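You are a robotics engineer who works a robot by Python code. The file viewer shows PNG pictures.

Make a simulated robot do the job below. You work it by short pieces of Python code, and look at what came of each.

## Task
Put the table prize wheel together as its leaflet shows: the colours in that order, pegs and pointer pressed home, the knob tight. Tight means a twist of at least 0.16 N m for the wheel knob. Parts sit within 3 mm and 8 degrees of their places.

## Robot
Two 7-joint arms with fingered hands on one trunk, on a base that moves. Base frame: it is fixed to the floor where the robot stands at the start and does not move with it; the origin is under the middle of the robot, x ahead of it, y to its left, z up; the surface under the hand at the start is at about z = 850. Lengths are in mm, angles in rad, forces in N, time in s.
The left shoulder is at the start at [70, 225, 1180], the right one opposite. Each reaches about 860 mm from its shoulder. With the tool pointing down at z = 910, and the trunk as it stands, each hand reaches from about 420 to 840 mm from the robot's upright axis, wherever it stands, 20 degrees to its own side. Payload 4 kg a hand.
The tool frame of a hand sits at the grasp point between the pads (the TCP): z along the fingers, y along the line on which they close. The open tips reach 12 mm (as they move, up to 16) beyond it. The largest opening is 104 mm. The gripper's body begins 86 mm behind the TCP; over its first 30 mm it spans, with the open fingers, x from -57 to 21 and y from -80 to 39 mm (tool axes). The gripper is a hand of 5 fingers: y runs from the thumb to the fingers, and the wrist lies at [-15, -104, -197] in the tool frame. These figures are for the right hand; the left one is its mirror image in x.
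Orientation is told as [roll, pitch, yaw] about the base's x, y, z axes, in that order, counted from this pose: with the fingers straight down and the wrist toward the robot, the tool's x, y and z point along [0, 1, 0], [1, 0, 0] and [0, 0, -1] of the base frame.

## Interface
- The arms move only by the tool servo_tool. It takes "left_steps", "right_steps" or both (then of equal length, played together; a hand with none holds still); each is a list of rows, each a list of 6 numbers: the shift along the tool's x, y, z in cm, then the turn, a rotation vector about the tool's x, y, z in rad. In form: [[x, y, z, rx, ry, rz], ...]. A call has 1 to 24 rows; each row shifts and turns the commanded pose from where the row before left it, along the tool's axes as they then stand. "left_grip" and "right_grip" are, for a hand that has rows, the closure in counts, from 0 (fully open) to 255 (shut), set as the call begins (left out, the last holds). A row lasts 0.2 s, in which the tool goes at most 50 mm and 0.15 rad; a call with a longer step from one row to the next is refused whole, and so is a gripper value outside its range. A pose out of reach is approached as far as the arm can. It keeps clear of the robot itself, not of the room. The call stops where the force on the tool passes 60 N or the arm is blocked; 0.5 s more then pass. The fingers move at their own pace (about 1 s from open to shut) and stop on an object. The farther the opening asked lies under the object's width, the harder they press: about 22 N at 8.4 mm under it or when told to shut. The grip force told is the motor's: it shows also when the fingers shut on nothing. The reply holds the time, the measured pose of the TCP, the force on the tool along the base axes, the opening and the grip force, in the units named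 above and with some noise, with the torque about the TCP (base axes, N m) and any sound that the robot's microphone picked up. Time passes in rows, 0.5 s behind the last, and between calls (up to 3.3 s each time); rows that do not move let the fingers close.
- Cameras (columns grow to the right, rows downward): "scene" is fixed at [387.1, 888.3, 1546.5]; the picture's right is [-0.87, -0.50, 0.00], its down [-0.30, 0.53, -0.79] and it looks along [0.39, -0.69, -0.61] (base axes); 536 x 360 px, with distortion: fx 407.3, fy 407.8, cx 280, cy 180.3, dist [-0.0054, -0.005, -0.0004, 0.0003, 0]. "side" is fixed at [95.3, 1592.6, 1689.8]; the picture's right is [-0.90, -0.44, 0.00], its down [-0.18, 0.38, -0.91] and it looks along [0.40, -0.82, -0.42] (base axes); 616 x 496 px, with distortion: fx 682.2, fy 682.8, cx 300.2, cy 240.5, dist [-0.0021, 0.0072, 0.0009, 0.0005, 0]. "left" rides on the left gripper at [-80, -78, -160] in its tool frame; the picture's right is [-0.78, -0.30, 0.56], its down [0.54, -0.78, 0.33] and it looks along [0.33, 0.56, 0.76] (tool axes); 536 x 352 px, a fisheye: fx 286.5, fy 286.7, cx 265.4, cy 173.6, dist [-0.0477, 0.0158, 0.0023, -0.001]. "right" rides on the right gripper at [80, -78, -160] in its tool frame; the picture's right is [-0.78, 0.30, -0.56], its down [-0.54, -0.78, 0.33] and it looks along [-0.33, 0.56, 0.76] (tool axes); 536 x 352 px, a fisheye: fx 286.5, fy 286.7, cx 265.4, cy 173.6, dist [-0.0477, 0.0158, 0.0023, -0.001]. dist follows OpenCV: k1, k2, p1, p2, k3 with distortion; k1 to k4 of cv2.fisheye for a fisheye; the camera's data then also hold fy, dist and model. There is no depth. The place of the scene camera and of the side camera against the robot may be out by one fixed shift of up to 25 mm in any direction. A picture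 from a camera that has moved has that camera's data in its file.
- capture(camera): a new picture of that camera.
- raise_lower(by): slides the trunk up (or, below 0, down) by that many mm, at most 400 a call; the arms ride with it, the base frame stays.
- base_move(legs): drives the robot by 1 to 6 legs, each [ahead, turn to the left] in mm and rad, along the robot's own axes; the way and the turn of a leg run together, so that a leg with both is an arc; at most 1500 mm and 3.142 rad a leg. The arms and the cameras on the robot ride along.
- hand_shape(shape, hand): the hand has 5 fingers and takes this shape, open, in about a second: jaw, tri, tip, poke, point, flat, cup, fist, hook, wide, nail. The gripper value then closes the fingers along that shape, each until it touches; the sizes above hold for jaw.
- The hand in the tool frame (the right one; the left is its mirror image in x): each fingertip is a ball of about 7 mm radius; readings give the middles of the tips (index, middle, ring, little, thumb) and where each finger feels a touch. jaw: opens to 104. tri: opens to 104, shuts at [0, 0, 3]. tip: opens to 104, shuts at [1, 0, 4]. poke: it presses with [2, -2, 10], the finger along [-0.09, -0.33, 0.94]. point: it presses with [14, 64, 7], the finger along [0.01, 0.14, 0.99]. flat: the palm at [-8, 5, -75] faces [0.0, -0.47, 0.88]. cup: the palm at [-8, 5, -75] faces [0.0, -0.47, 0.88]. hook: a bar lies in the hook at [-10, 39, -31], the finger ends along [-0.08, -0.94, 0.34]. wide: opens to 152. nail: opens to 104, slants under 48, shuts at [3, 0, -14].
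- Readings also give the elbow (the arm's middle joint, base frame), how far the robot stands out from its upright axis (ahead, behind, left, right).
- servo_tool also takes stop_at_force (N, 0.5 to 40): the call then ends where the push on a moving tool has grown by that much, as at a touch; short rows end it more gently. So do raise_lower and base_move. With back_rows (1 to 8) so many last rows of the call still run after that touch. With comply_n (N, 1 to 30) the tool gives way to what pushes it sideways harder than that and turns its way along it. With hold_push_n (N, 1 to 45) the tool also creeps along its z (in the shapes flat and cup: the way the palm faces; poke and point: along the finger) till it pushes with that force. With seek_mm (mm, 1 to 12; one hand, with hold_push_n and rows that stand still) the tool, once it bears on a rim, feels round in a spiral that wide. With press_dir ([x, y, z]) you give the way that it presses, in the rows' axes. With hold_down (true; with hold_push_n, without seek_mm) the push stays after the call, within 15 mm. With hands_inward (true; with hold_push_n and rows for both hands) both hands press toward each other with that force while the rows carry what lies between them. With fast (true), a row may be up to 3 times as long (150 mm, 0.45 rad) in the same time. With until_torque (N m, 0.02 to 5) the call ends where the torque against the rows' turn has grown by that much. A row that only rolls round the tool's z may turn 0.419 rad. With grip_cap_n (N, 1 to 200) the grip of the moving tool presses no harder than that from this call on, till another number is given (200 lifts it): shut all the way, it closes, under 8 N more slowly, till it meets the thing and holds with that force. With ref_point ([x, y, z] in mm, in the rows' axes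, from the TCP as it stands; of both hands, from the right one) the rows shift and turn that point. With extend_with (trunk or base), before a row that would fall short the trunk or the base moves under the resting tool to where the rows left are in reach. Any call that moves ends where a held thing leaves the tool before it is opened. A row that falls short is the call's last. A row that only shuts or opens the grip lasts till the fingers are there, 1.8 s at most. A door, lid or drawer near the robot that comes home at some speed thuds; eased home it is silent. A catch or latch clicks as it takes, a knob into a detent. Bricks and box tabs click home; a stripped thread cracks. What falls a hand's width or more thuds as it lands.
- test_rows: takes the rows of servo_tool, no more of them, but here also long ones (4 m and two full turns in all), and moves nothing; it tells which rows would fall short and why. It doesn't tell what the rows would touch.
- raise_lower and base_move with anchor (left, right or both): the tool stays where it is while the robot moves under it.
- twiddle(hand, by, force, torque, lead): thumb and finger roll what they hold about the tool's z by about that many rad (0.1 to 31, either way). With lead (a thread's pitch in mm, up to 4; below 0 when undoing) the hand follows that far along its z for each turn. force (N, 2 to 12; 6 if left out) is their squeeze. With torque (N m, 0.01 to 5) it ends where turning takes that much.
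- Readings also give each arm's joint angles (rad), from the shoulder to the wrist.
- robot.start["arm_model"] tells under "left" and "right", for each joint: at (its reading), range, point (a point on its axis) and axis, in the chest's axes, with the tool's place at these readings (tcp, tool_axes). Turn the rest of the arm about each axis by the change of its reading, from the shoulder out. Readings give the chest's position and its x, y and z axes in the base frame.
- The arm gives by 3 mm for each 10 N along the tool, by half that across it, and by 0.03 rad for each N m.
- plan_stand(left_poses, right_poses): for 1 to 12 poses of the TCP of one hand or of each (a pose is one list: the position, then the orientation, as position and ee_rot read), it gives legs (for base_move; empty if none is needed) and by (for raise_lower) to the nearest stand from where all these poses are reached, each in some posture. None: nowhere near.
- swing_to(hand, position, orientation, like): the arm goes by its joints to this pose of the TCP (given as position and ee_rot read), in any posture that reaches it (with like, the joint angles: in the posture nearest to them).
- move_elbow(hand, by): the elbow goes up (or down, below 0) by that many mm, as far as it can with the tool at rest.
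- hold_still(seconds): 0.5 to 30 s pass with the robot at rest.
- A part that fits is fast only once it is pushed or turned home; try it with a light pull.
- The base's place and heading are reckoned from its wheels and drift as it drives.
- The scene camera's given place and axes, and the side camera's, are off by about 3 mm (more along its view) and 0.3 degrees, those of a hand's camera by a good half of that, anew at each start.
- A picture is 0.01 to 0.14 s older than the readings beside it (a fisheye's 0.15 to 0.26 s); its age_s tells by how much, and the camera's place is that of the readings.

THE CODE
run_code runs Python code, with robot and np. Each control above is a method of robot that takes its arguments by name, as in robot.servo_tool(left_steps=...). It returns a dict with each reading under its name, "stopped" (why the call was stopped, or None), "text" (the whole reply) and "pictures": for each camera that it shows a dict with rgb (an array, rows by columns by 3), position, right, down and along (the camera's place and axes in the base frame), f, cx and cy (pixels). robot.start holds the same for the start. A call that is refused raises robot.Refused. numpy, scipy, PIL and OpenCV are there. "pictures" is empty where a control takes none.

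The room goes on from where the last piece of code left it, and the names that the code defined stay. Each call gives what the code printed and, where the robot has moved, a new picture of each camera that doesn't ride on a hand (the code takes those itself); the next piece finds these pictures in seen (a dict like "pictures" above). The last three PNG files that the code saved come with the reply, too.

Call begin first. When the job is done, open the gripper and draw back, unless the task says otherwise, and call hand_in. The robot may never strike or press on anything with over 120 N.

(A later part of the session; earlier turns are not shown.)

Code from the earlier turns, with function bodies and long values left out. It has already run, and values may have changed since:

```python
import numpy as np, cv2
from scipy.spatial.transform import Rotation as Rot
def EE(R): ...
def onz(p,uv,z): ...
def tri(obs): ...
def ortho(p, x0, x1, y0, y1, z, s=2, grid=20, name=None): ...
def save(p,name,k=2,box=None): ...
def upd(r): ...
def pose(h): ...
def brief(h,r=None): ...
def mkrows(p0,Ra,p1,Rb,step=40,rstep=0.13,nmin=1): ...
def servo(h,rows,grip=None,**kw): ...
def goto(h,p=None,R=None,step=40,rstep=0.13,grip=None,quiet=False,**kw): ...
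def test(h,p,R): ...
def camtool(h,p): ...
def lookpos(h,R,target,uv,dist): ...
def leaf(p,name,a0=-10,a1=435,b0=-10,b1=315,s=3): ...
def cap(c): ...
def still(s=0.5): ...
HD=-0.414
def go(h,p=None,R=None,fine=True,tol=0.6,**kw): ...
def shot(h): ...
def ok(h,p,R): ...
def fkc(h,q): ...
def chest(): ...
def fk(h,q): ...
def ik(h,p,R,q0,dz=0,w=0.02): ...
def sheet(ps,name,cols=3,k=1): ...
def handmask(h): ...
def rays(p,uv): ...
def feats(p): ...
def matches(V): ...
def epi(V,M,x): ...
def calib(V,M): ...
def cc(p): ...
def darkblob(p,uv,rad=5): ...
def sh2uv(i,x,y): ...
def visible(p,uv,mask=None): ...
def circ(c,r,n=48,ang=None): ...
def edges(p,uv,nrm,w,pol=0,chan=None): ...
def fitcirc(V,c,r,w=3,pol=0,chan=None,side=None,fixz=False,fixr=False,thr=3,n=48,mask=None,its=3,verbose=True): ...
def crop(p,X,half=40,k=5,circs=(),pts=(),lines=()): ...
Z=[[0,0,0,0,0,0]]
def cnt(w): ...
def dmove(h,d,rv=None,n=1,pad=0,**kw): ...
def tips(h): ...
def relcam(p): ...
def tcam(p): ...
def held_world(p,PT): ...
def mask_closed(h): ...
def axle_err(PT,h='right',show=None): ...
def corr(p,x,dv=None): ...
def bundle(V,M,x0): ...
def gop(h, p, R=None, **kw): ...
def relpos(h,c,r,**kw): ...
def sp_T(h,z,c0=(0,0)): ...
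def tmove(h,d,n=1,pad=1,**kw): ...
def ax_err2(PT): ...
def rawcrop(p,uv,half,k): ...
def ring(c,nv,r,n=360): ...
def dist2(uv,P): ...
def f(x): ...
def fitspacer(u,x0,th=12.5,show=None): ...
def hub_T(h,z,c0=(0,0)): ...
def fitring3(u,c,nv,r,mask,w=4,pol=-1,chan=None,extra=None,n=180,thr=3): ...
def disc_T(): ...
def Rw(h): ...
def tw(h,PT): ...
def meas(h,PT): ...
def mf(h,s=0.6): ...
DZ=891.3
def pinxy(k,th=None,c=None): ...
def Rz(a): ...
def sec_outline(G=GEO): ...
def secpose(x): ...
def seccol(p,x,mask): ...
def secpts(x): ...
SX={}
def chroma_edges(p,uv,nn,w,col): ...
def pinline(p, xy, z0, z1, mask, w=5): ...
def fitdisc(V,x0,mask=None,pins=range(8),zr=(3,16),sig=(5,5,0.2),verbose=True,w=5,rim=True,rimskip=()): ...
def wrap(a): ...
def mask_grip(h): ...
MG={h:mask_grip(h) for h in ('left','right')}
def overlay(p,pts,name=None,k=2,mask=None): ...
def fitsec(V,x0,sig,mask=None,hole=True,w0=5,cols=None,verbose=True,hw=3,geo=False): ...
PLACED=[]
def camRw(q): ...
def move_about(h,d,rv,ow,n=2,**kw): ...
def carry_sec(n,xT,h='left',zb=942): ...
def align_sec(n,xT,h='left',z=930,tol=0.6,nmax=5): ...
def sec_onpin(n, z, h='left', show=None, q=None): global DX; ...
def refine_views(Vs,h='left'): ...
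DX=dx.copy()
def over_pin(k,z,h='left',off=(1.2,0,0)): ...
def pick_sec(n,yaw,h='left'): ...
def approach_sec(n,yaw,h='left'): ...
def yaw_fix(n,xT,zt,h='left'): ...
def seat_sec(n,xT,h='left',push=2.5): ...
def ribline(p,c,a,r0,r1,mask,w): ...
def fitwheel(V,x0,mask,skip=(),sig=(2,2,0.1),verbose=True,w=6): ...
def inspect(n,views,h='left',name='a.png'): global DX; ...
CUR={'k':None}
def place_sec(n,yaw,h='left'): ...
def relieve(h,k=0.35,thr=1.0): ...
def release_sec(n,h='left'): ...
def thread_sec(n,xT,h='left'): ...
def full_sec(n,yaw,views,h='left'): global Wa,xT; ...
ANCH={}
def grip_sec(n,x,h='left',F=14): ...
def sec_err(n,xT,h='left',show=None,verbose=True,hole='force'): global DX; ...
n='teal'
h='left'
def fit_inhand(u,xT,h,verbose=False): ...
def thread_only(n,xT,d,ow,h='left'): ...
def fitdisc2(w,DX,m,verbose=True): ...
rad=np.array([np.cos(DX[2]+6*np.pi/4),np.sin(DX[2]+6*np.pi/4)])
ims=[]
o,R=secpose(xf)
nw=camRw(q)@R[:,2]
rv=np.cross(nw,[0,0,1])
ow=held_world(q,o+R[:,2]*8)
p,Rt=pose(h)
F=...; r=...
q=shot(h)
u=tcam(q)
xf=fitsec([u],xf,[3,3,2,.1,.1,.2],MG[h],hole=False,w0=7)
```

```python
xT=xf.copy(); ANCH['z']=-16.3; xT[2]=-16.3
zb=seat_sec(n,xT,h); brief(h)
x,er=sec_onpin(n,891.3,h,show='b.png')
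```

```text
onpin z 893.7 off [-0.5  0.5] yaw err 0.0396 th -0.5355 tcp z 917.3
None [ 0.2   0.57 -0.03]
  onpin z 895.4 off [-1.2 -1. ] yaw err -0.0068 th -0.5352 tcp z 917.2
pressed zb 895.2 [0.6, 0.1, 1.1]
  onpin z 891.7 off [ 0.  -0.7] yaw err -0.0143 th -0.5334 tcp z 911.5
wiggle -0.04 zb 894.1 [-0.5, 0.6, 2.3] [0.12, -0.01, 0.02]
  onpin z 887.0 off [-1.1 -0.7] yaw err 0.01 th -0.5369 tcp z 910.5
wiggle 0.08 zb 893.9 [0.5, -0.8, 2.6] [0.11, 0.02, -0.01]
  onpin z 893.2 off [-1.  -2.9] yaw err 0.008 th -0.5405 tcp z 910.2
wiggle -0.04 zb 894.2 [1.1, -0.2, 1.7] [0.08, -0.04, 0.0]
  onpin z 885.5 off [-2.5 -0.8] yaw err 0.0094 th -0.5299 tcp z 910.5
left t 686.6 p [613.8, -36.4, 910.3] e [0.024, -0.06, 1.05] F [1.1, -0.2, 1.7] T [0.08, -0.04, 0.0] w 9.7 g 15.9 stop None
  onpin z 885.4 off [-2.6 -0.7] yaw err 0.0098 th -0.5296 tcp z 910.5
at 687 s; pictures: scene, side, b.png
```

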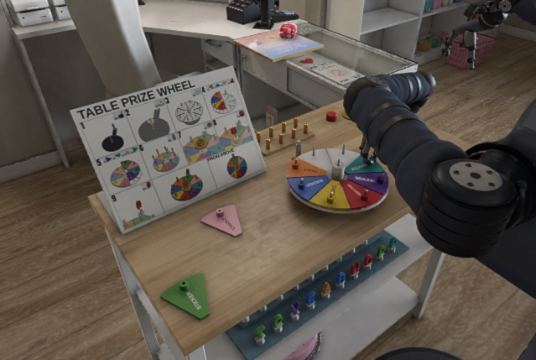

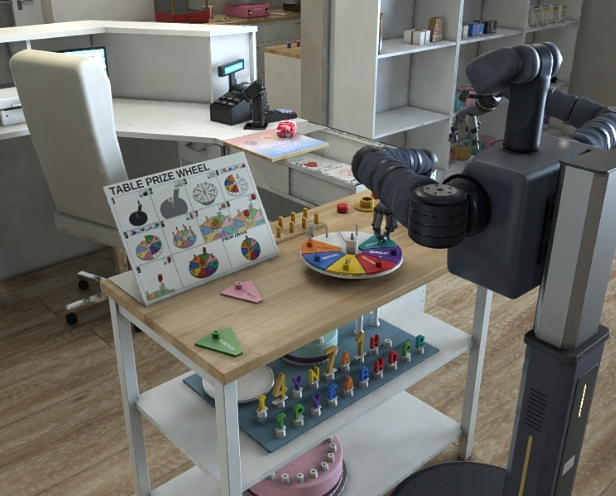

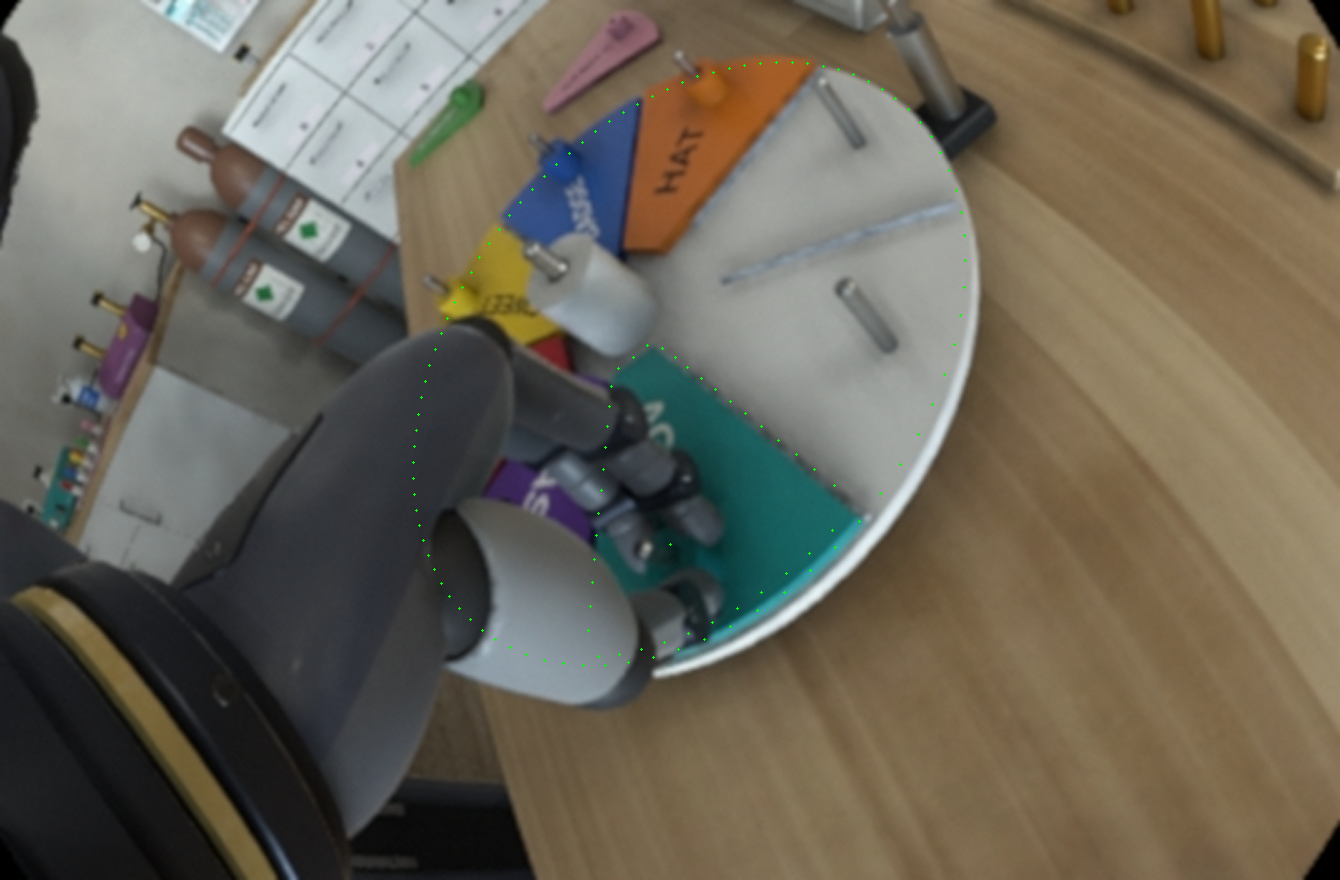

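```python
servo(h,Z*3,cnt(32),grip_cap_n=6); r=dmove(h,[0,0,72],n=6,pad=1); print(r['stopped']); still(); brief(h); PLACED.append(6)
Wa=inspect(n,[([650,10,990],HD+0.7),([680,20,985],HD-0.3)])
for w in Wa: fitcirc([w],[*DX[:2],DZ],135.1,w=4,pol=-1,chan=[-1,0,1.3],side='far',n=120,fixr=True,mask=MG['left'])
overlay(Wa[1],list(circ([*DX[:2],DZ],135.1,90)[0])+[[*pinxy(j,DX[2],DX[:2]),DZ+z] for j in range(8) for z in (0,11,22,33)],'b.png',2.5);
```

```text
None
left t 690.4 p [614.4, -36.4, 963.9] e [0.026, -0.058, 1.05] F [-0.1, 0.0, 0.0] T [-0.03, 0.02, 0.01] w 32.7 g 0.1 stop None
wheel [674.6536  64.4957  -0.5426] rim 17 pins [(0, 0.0), (7, 0.1)] ribs [0.5, 0.8] sec [(1, 51, 0.38), (2, 46, 0.47), (3, 19, 0.28), (6, 20, 0.29)]
wheel [674.1748  63.7411  -0.5429] rim 31 pins [(0, -0.3), (7, 0.0)] ribs [0.5, 1.0] sec [(1, 17, 0.84), (3, 9, 0.35), (4, 36, 0.23), (5, 32, 0.59), (6, 24, 0.27)]
wheel [673.8454  62.33    -0.5431] rim 23 pins [(7, -0.8)] ribs [] sec [(2, 28, 1.06), (4, 7, 0.42), (5, 39, 0.91), (6, 40, 0.8)]
[673.98663516  63.14160063  -0.54265185]
orange off [0.3 1.3] yaw -0.0075 z [892.3 891.5 891.2 893.1 891.8]
blue off [-1.6 -2.4] yaw -0.0037 z [895.  898.3 898.4 894.3 894.8]
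yellow off [ 0.7 -0.2] yaw 0.0168 z [891.2 891.5 891.6 890.8 891.6]
red off [ 0.9 -1. ] yaw -0.0026 z [894.1 895.3 894.6 895.8 892.1]
purple off [-0.4 -1.2] yaw -0.0105 z [896.2 897.9 897.8 896.2 895.8]
teal off [-0.1 -1.6] yaw 0.0004 z [893.1 895.  895.4 891.9 893.8]
[668.29  57.16 899.9  135.1 ] n 28 views 1 med 0.22
[674.88  63.57 889.71 135.1 ] n 29 views 1 med 0.15
[674.37  63.24 892.82 135.1 ] n 54 views 1 med 0.2
at 695 s; pictures: scene, side, a.png, b.png
```

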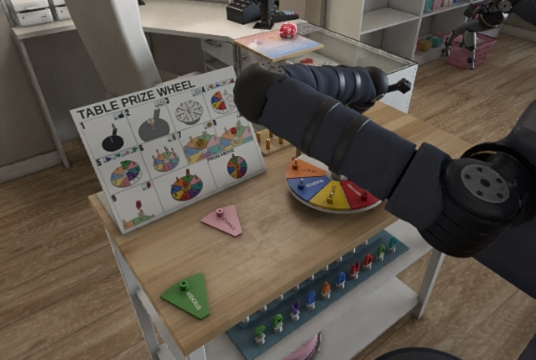

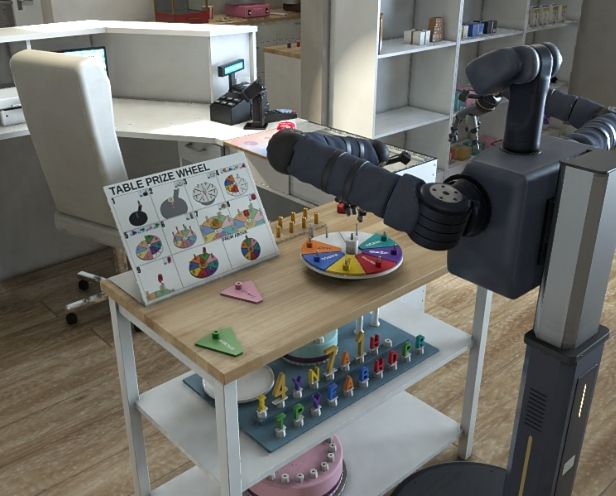

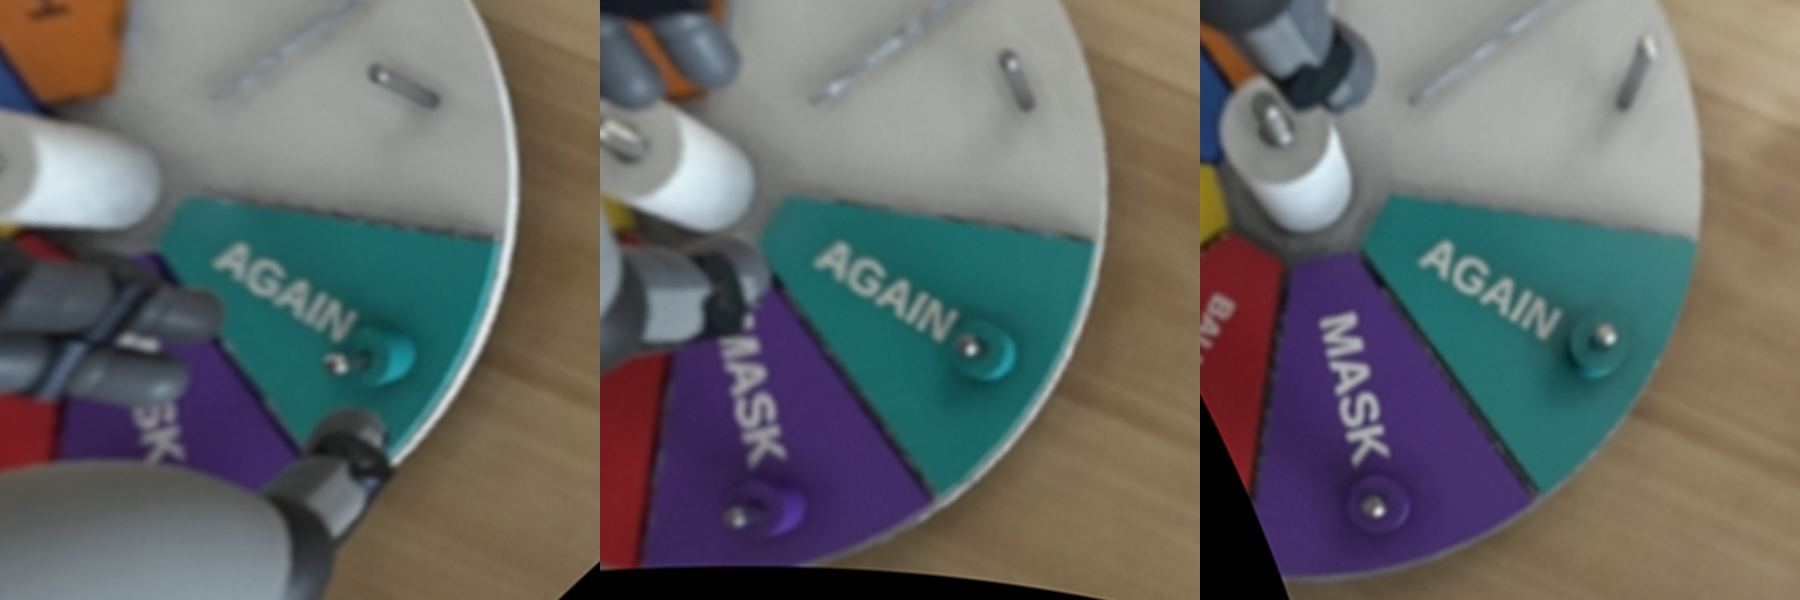

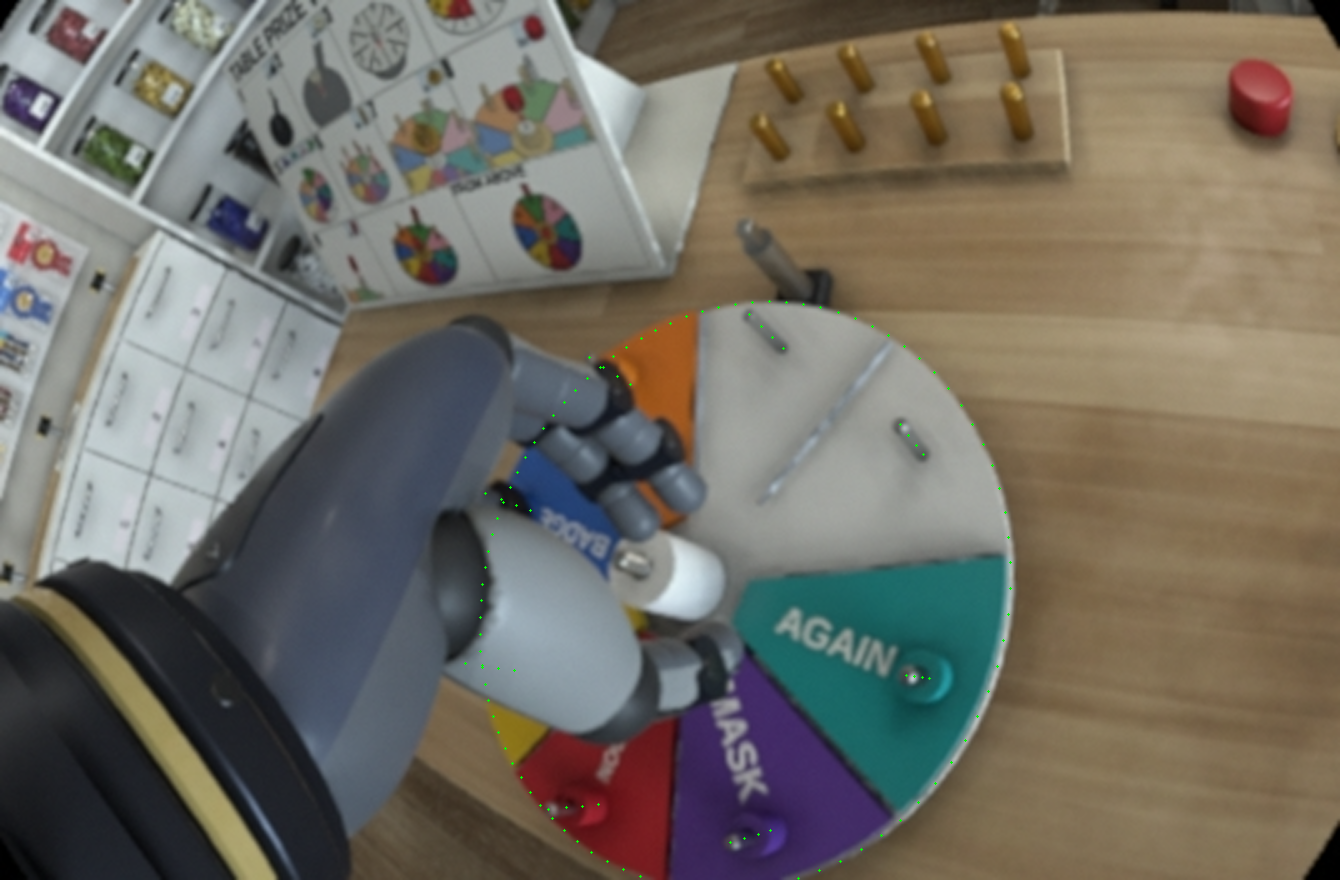

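```python
def fitdisc2(w,DX,m,verbose=True): return fitwheel([w],DX,m,skip=[CUR['k']],verbose=verbose,sig=(1,1,0.1))
def fit_inhand(u,xT,h,verbose=False):
    x0=np.array(xT,float); x0[2]=ANCH['z']; x0[4:]=0
    return fitsec([u],x0,[3,3,.15,.1,.01,.01],MG[h],hole='force',verbose=verbose,w0=7,hw=3)
n='pink'; CUR['k']=7; SX[n]=np.array([880.5,304.5,850,-0.402,0,0])
xT,q=pick_sec(n,HD-0.6); overlay(tcam(q),secpts(xT),'a.png',2);
carry_sec(n,xT); xT,d,rv,ow=align_sec(n,xT,h); xT,d,rv,ow,dx=sec_err(n,xT,show='b.png')
```

```text
sec [880.54 304.53 850.06] [-0.4015 -0.     -0.    ]  n [17, 24, 10, 5] bias [-0.03, 0.08, -0.1, -0.33] med 0.14 hole [-0.   0.3]
d [ 1.1 -2.3] [879.5 306.8 896.7]
d [0.2 1.1] [879.8 302.4 875.7]
None
left t 703.0 p [879.0, 304.4, 869.4] e [0.005, -0.002, -1.014] F [0.0, -0.1, 0.3] T [0.02, 0.0, 0.0] w 35.5 g 0.0 stop None
left t 705.9 p [879.1, 304.4, 869.5] e [0.005, -0.002, -1.014] F [0.2, -0.4, 0.4] T [-0.02, -0.02, 0.0] w 9.0 g 16.3 stop None
tips [[-9.3, 10.2, 4.8], [7.9, 11.1, 3.8]] [-1.4, -13.0, 2.1] touch [[-5.3, 6.6, 4.3], [6.2, 7.4, 4.9], None, None, [-2.0, -7.4, 2.3]]
[0.29, -0.01, -0.63]
sec [ -0.23  -0.01 -18.84] [0.7194 0.0009 0.0149]  n [19, 24, 3, 5] bias [-0.02, -0.0, 0.03, -0.34] med 0.19 hole [0.8 0.9]
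left t 713.9 p [702.0, -44.6, 959.9] e [0.001, -0.018, -2.046] F [0.0, -0.3, 0.6] T [-0.03, 0.02, -0.03] w 7.6 g 15.7 stop None
  held [702.6 -45.4 940.8] d [-2.64 -1.14] rv [0.0073 0.0231 0.0112] th -0.5407
  held [701.5 -46.2 928.9] d [0.63 0.04] rv [-0.0197 -0.0082  0.0033] th -0.5376
  held [701.7 -44.2 929.4] d [-0.6  -1.77] rv [-0.0091 -0.0016  0.0004] th -0.5411
  held [700.7 -47.6 928.3] d [0.18 0.73] rv [-0.0149 -0.0054  0.0009] th -0.5402
  held [700.7 -46.4 930.5] d [ 0.31 -0.21] rv [-0.0044 -0.0083 -0.0013] th -0.5391
sec [ -0.43   0.14 -19.21] [ 0.7109 -0.0141  0.0428]  n [18, 24, 4, 5] bias [0.03, 0.04, 0.87, -0.09] med 0.15 hole [ 0.1 -0. ]
wheel [673.6829  62.0097  -0.5391] rim 9 pins [(0, -0.1)] ribs [] sec [(4, 17, 0.17), (5, 49, 0.29), (6, 36, 0.74)]
  held [700.7 -46.5 930.5] d [ 0.33 -0.12] rv [ 0.0011 -0.01    0.0002]
at 719 s; pictures: scene, side, a.png, b.png
```

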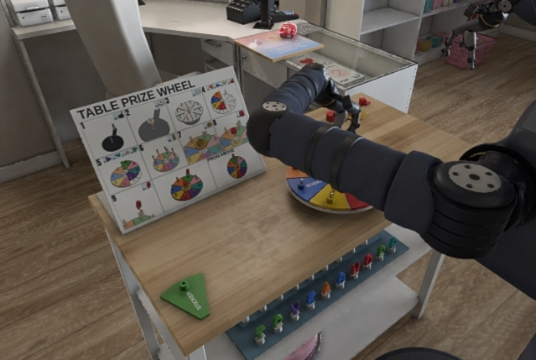

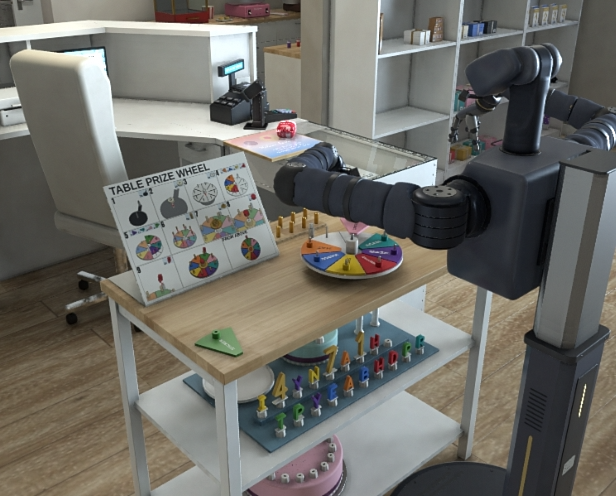

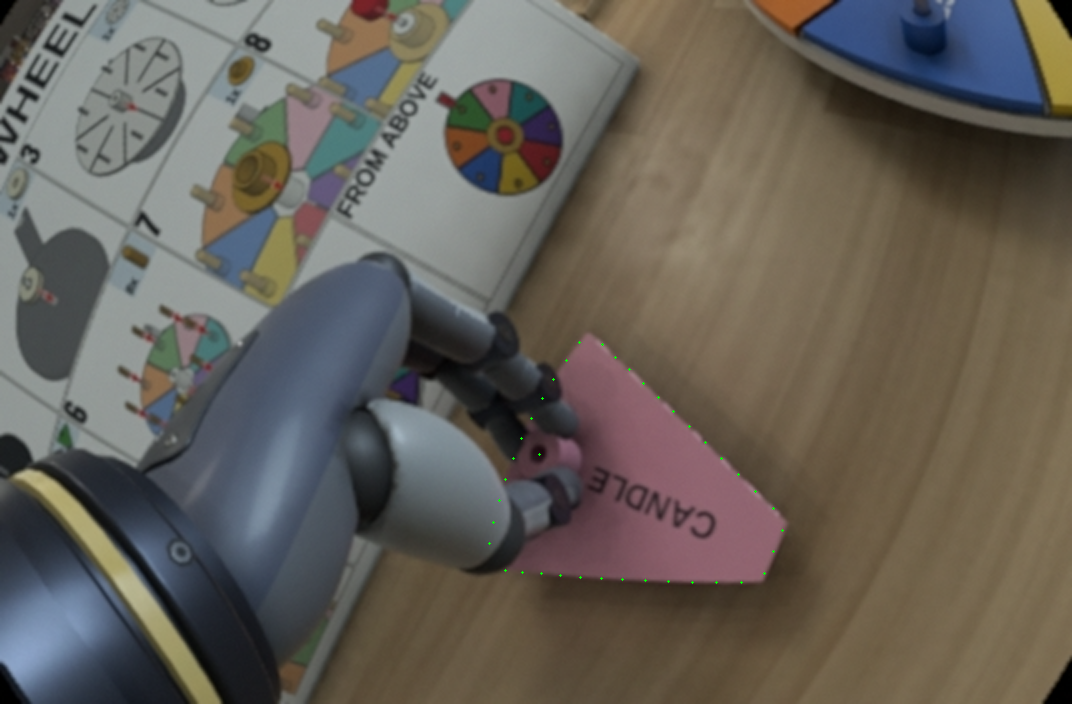

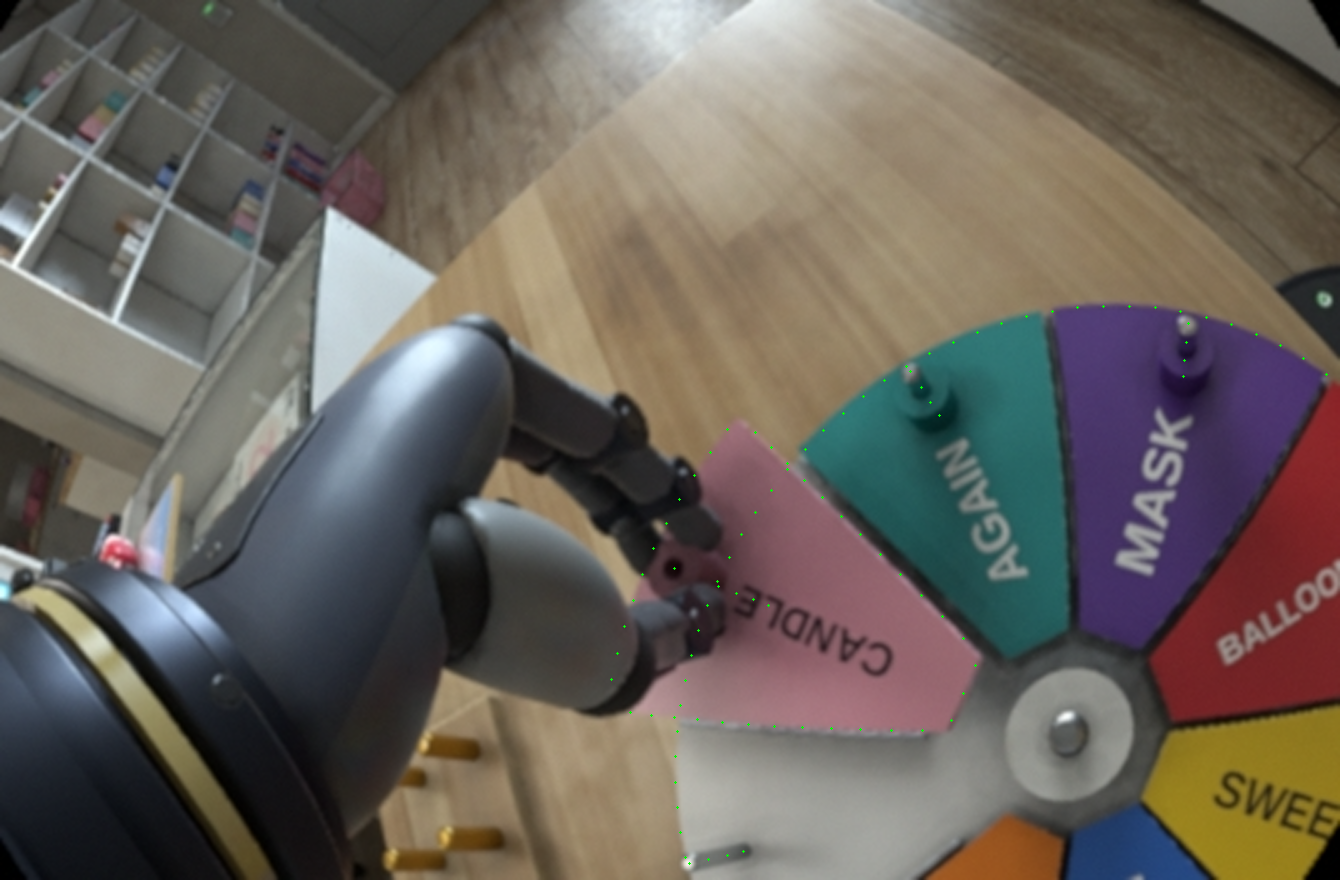

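```python
def thread_f(n,xT,d,ow,h='left'):
    r=dmove(h,[d[0]*.6,d[1]*.6,910-ow[2]],n=12,stop_at_force=2.5)
    for tr in range(4):
        F=mf(h); ow=meas(h,xT[:3]); print(r['stopped'] is not None,F,ow.round(1))
        if ow[2]<913: break
        if ow[2]>921.5 and np.hypot(*F[:2])<0.7:
            xT,d,rv,ow,dx=sec_err(n,xT,h,verbose=False); print('  vis',d.round(2)); dmove(h,[d[0]*.8,d[1]*.8,1.5],n=2,pad=1)
        else:
            f=F[:2]/max(np.hypot(*F[:2]),1e-3)*min(1.3,0.5+0.5*np.hypot(*F[:2])); dmove(h,[f[0],f[1],0.5],n=2,pad=1)
        ow=meas(h,xT[:3]); r=dmove(h,[0,0,910-ow[2]],n=10,stop_at_force=2.5)
    return xT,meas(h,xT[:3])[2]
xT,zb=thread_f(n,xT,d,ow)
if zb<914:
    relieve(h); yaw_fix(n,xT,900,h); x,er=sec_onpin(n,900,h); relieve(h); zb=seat_sec(n,xT,h); x,er=sec_onpin(n,891.3,h,show='b.png')
```

```text
False [ 0.13  0.79 -0.22] [701.4 -46.  910. ]
  onpin z 910.2 off [-0.1 -0.1] yaw err -0.0018 th -0.5361 tcp z 929.3
None [-0.11  0.22 -0.63]
  onpin z 900.4 off [-0.6 -0.1] yaw err -0.0063 th -0.5347 tcp z 918.0
  onpin z 900.2 off [-0.5 -0.2] yaw err -0.0059 th -0.5345 tcp z 918.1
None [ 0.16  0.69 -0.24]
  onpin z 898.7 off [-0.5 -0.2] yaw err -0.0046 th -0.5334 tcp z 916.3
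pressed zb 891.9 [-1.0, 1.4, 2.7]
  onpin z 892.7 off [-0.1 -0.7] yaw err 0.0034 th -0.5315 tcp z 911.1
wiggle 0.04 zb 891.7 [-0.4, 1.0, 2.2] [0.01, 0.01, -0.08]
  onpin z 892.4 off [ 0.  -0.7] yaw err -0.0046 th -0.5294 tcp z 910.9
wiggle -0.08 zb 891.7 [-0.4, -0.4, 2.1] [-0.05, 0.03, 0.0]
  onpin z 891.6 off [-0.  -0.9] yaw err 0.0254 th -0.5378 tcp z 910.9
wiggle 0.04 zb 891.2 [-0.7, 1.1, 2.1] [0.02, -0.02, -0.06]
  onpin z 891.0 off [-0.4 -1.7] yaw err 0.03 th -0.5266 tcp z 910.4
  onpin z 891.2 off [-0.3 -1.6] yaw err 0.0288 th -0.5275 tcp z 910.4
at 739 s; pictures: scene, side, b.png
```

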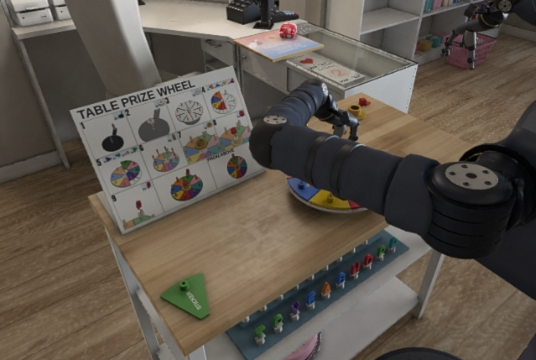

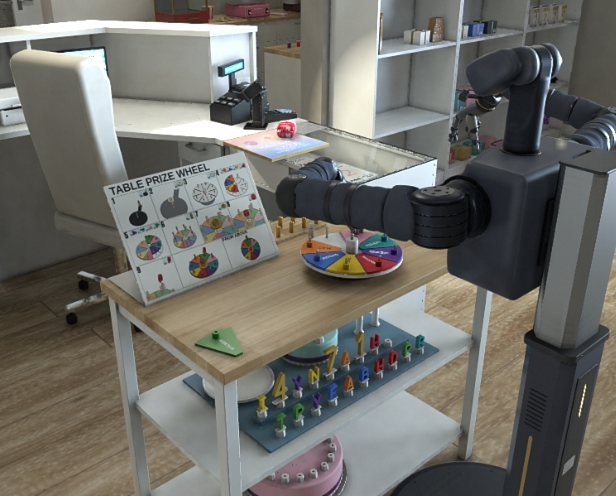

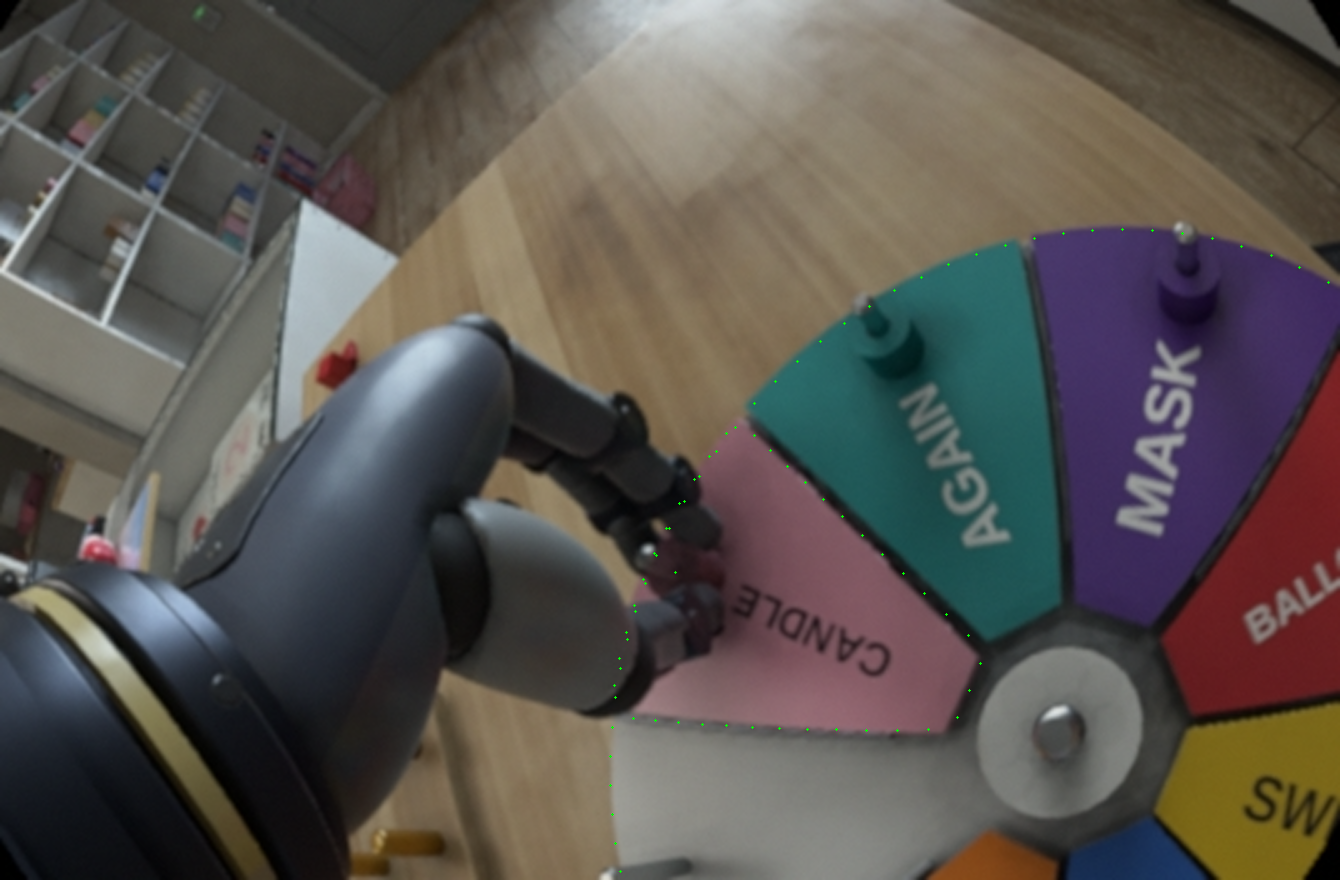

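```python
r=servo(h,[[0,0,0,0,0,-0.004]]*6+Z*3,hold_push_n=2.5); x,er=sec_onpin(n,891.3,h)
release_sec(n); Wa=inspect(n,[([720,0,985],HD-0.6),([690,20,990],HD+0.5)])
n='green'; CUR['k']=0
xT,q=pick_sec(n,HD-0.6)
carry_sec(n,xT); xT,d,rv,ow=align_sec(n,xT,h); xT,d,rv,ow,dx=sec_err(n,xT,show='b.png')
```

```text
onpin z 890.6 off [-0.9 -2.3] yaw err 0.0231 th -0.5224 tcp z 909.8
wheel [673.4593  62.3432  -0.4899] rim 10 pins [(0, 0.0)] ribs [] sec [(4, 21, 0.07), (5, 51, 0.35), (6, 50, 0.57), (7, 44, 0.5)]
wheel [673.8693  62.3087  -0.4911] rim 5 pins [] ribs [] sec [(1, 22, 0.63), (4, 15, 0.16), (5, 52, 1.01), (6, 52, 0.75), (7, 51, 0.35)]
wheel [674.0892  62.7173  -0.4928] rim 19 pins [(0, -0.4)] ribs [] sec [(3, 34, 0.25), (4, 8, 0.39), (5, 16, 0.56), (6, 34, 0.37), (7, 52, 0.45)]
[673.77736774  62.35793115  -0.49128519]
orange off [-3.2 -1.1] yaw -0.0079 z [897.8 903.4 903.2 897.6 896.5]
2 not seen
yellow off [ 0.4 -1.8] yaw 0.001 z [894.2 897.5 897.3 894.2 893.4]
red off [ 1.  -0.6] yaw 0.0017 z [892.9 895.6 894.6 895.  890.3]
purple off [0.4 0.7] yaw -0.0167 z [894.3 895.1 895.1 894.1 894.3]
teal off [-0.  -0.5] yaw -0.007 z [893.1 894.3 894.3 893.  893. ]
pink off [0.1 0.4] yaw -0.0 z [893.5 894.2 894.4 893.1 893.7]
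sec [813.99 518.09 849.95] [-0.4007  0.0001  0.0001]  n [17, 24, 11, 5] bias [0.03, 0.05, 0.26, 0.18] med 0.13 hole [0.2 0. ]
d [ 1.3 -0.2] [812.7 518.3 896.3]
d [ 0.1 -0.6] [813.8 519.4 879.3]
None
left t 761.4 p [814.4, 520.4, 868.8] e [-0.007, 0.005, -1.015] F [-0.8, -0.9, 0.2] T [-0.03, -0.03, -0.02] w 35.3 g 0.1 stop None
left t 764.4 p [814.5, 520.3, 868.9] e [-0.004, 0.006, -1.015] F [0.8, 0.2, 0.6] T [-0.01, -0.04, 0.03] w 9.0 g 16.1 stop None
tips [[-8.9, 11.3, 3.8], [9.1, 10.6, 4.4]] [-0.8, -12.3, 3.2] touch [[-5.3, 8.0, 4.2], [5.9, 7.7, 5.1], None, None, [-1.5, -7.0, 3.3]]
[0.05, -0.01, -0.68]
sec [  0.82  -0.28 -19.02] [ 0.7081 -0.003   0.0019]  n [18, 24, 4, 5] bias [-0.02, -0.0, -0.11, -0.41] med 0.16 hole [1.3 0.6]
left t 772.9 p [772.9, 9.6, 960.8] e [0.008, -0.002, -1.206] F [-0.5, -0.6, -0.5] T [0.01, -0.05, -0.01] w 8.6 g 16.4 stop None
  held [773.4   8.7 942.8] d [-0.3   0.71] rv [-0.0278 -0.0093  0.0529] th -0.4951
  held [774.    8.7 929.7] d [-1.   -0.27] rv [ 0.0183  0.0126 -0.1291] th -0.4949
  held [771.4  11.5 933. ] d [ 1.39 -2.79] rv [-0.2023 -0.0691  0.0161] th -0.5049
  held [775.7   4.3 927.7] d [-2.68  4.58] rv [0.2015 0.0207 0.1113] th -0.4865
  held [773.    9.8 931.2] d [0.31 0.03] rv [-0.0167  0.0425 -0.0226] th -0.4908
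sec [ -0.06  -0.14 -19.18] [0.7925 0.0028 0.0637]  n [21, 23, 1, 5] bias [0.2, -0.0, 0.19, -0.28] med 0.38 hole [1.4 0.7]
wheel [674.5793  62.1762  -0.4917] rim 0 pins [] ribs [] sec [(1, 12, 0.58), (5, 16, 0.52), (6, 50, 0.27), (7, 36, 0.17)]
  held [772.6   9.7 929.4] d [ 0.73 -0.39] rv [-0.0373  0.0054 -0.104 ]
at 781 s; pictures: scene, side, a.png, b.png
```

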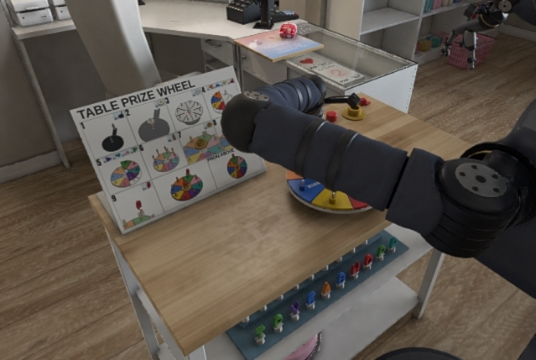

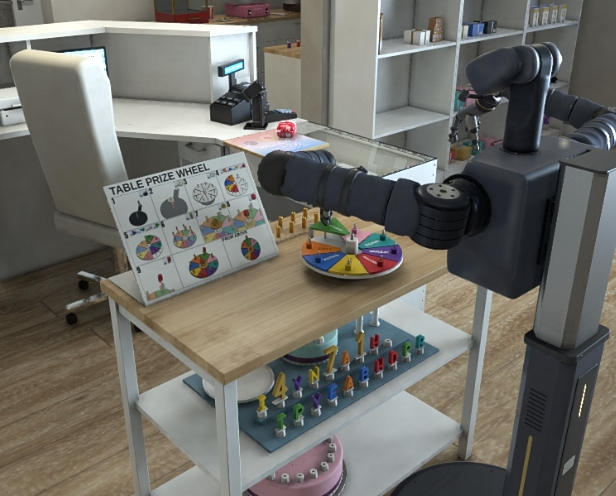

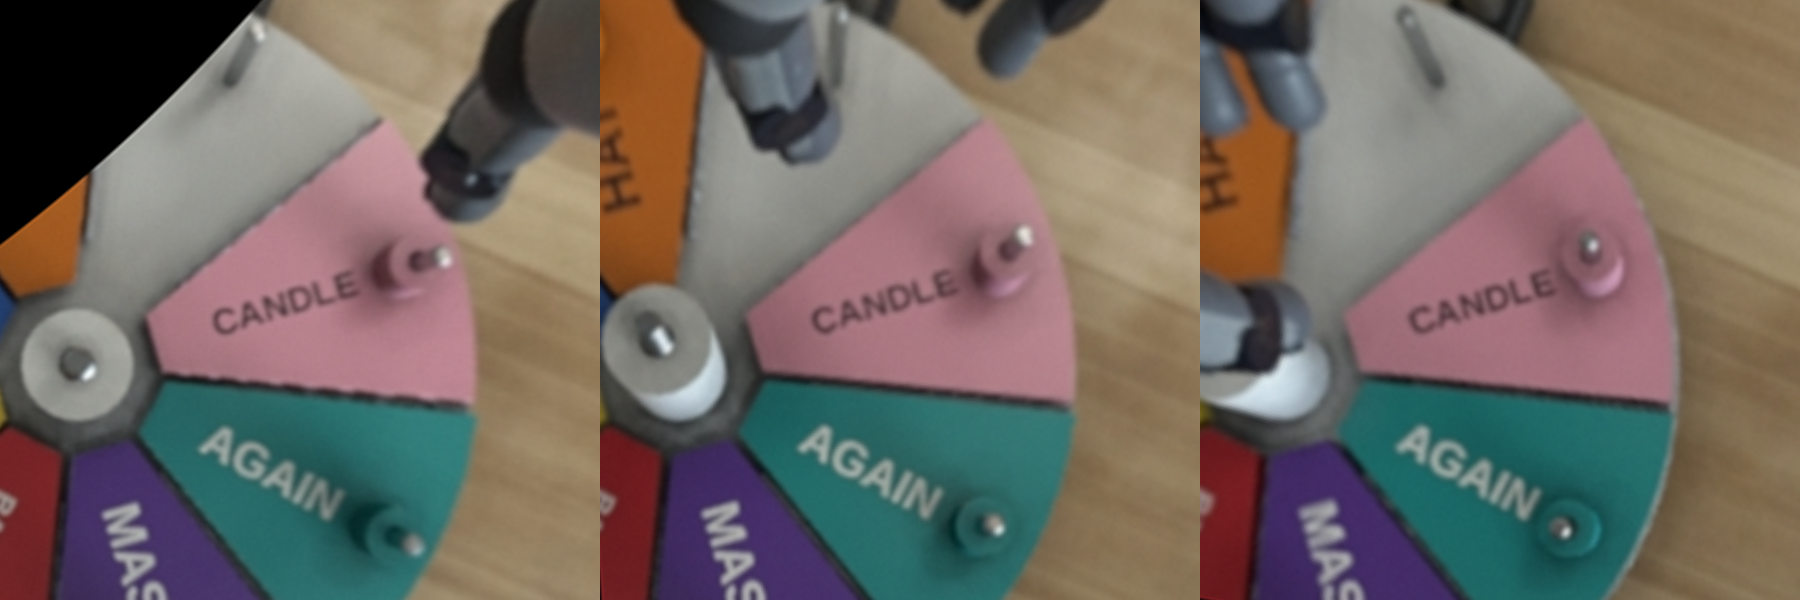

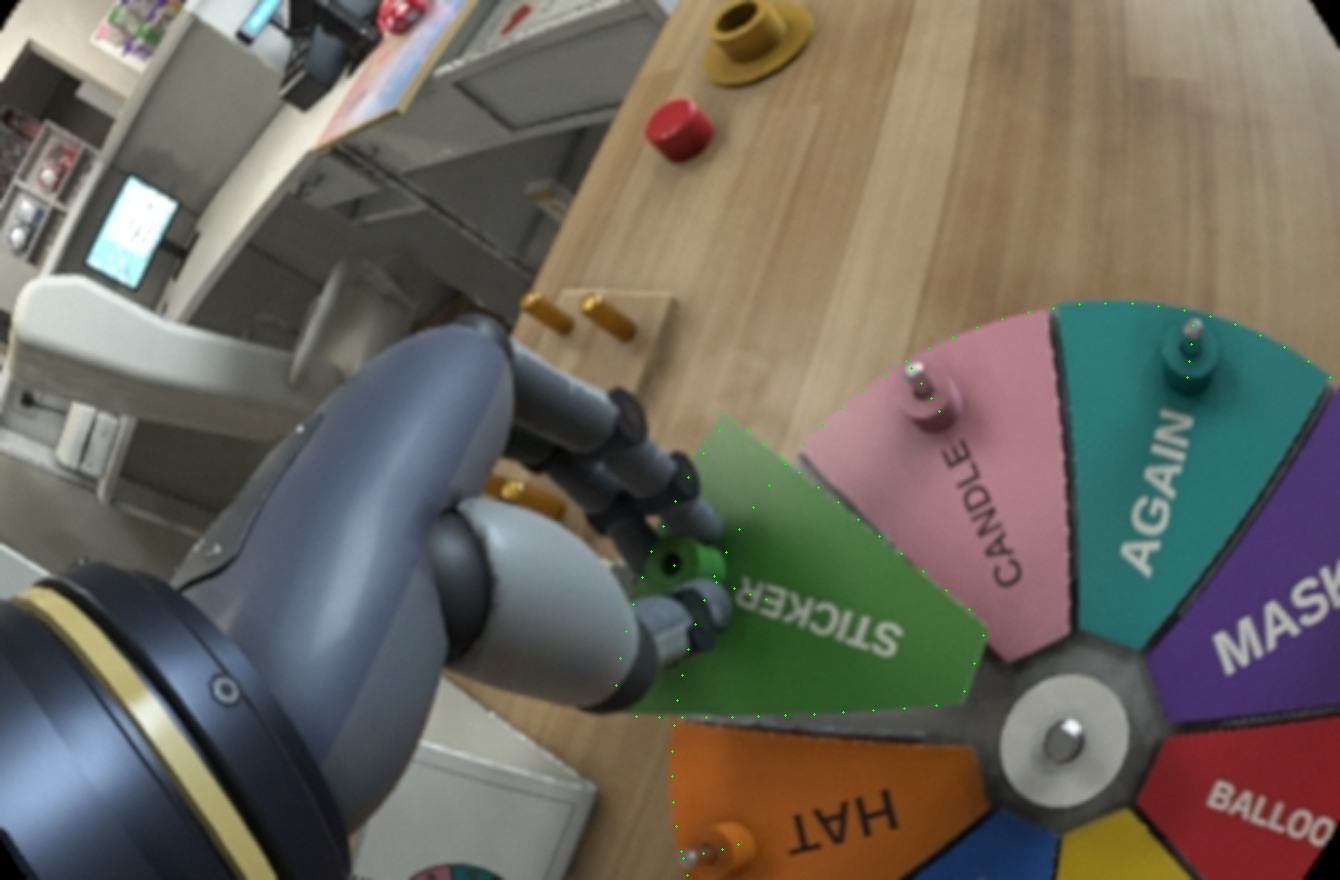

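```python
brief(h); tips(h)
p,R=pose(h); e=EE(R); gop(h,p+[0,0,4],[0,0,e[2]-0.1],step=5,rstep=0.03); brief(h)
q=shot(h); u=tcam(q)
xa=fitsec([u],[0,0,ANCH['z'],0.79,0,0],[3,3,.3,.1,.05,.05],MG[h],hole='force',w0=5,hw=3)
xb=fitsec([u],[0,0,ANCH['z'],0.79,0,0],[3,3,.3,.1,.001,.001],MG[h],hole='force',w0=5,hw=3)
overlay(u,secpts(xa),'a.png',2.5)
sheet([crop(u,[0,0,0],35,8,pts=[secpts(xa)[-1]]),rawcrop(cap('side'),(335,230),35,8)],'b.png',2)
```

```text
left t 780.7 p [772.5, 10.3, 949.5] e [0.016, -0.031, -1.183] F [0.3, -0.5, -1.3] T [-0.01, 0.02, 0.03] w 8.8 g 15.8 stop None
tips [[-10.1, 9.3, 4.6], [8.5, 10.9, 2.5]] [-1.2, -12.1, 2.4] touch [[-6.0, 6.7, 4.5], [5.7, 7.8, 6.4], None, None, [-1.5, -7.6, 3.0]]
left t 782.5 p [771.5, 10.8, 951.6] e [-0.006, 0.003, -1.282] F [0.4, 0.3, -0.4] T [0.02, 0.0, 0.0] w 8.8 g 15.8 stop None
sec [ -0.65  -0.45 -17.12] [ 0.754  -0.0096  0.0799]  n [19, 19, 1, 5] bias [-0.05, -0.01, -0.09, -0.13] med 0.24 hole [0.1 0.1]
sec [  0.25  -0.25 -16.86] [ 0.7474 -0.0001  0.0003]  n [19, 20, 1, 5] bias [-0.48, -0.08, 1.7, 0.29] med 0.29 hole [0.  0.7]
at 782 s; pictures: scene, side, a.png, b.png
```

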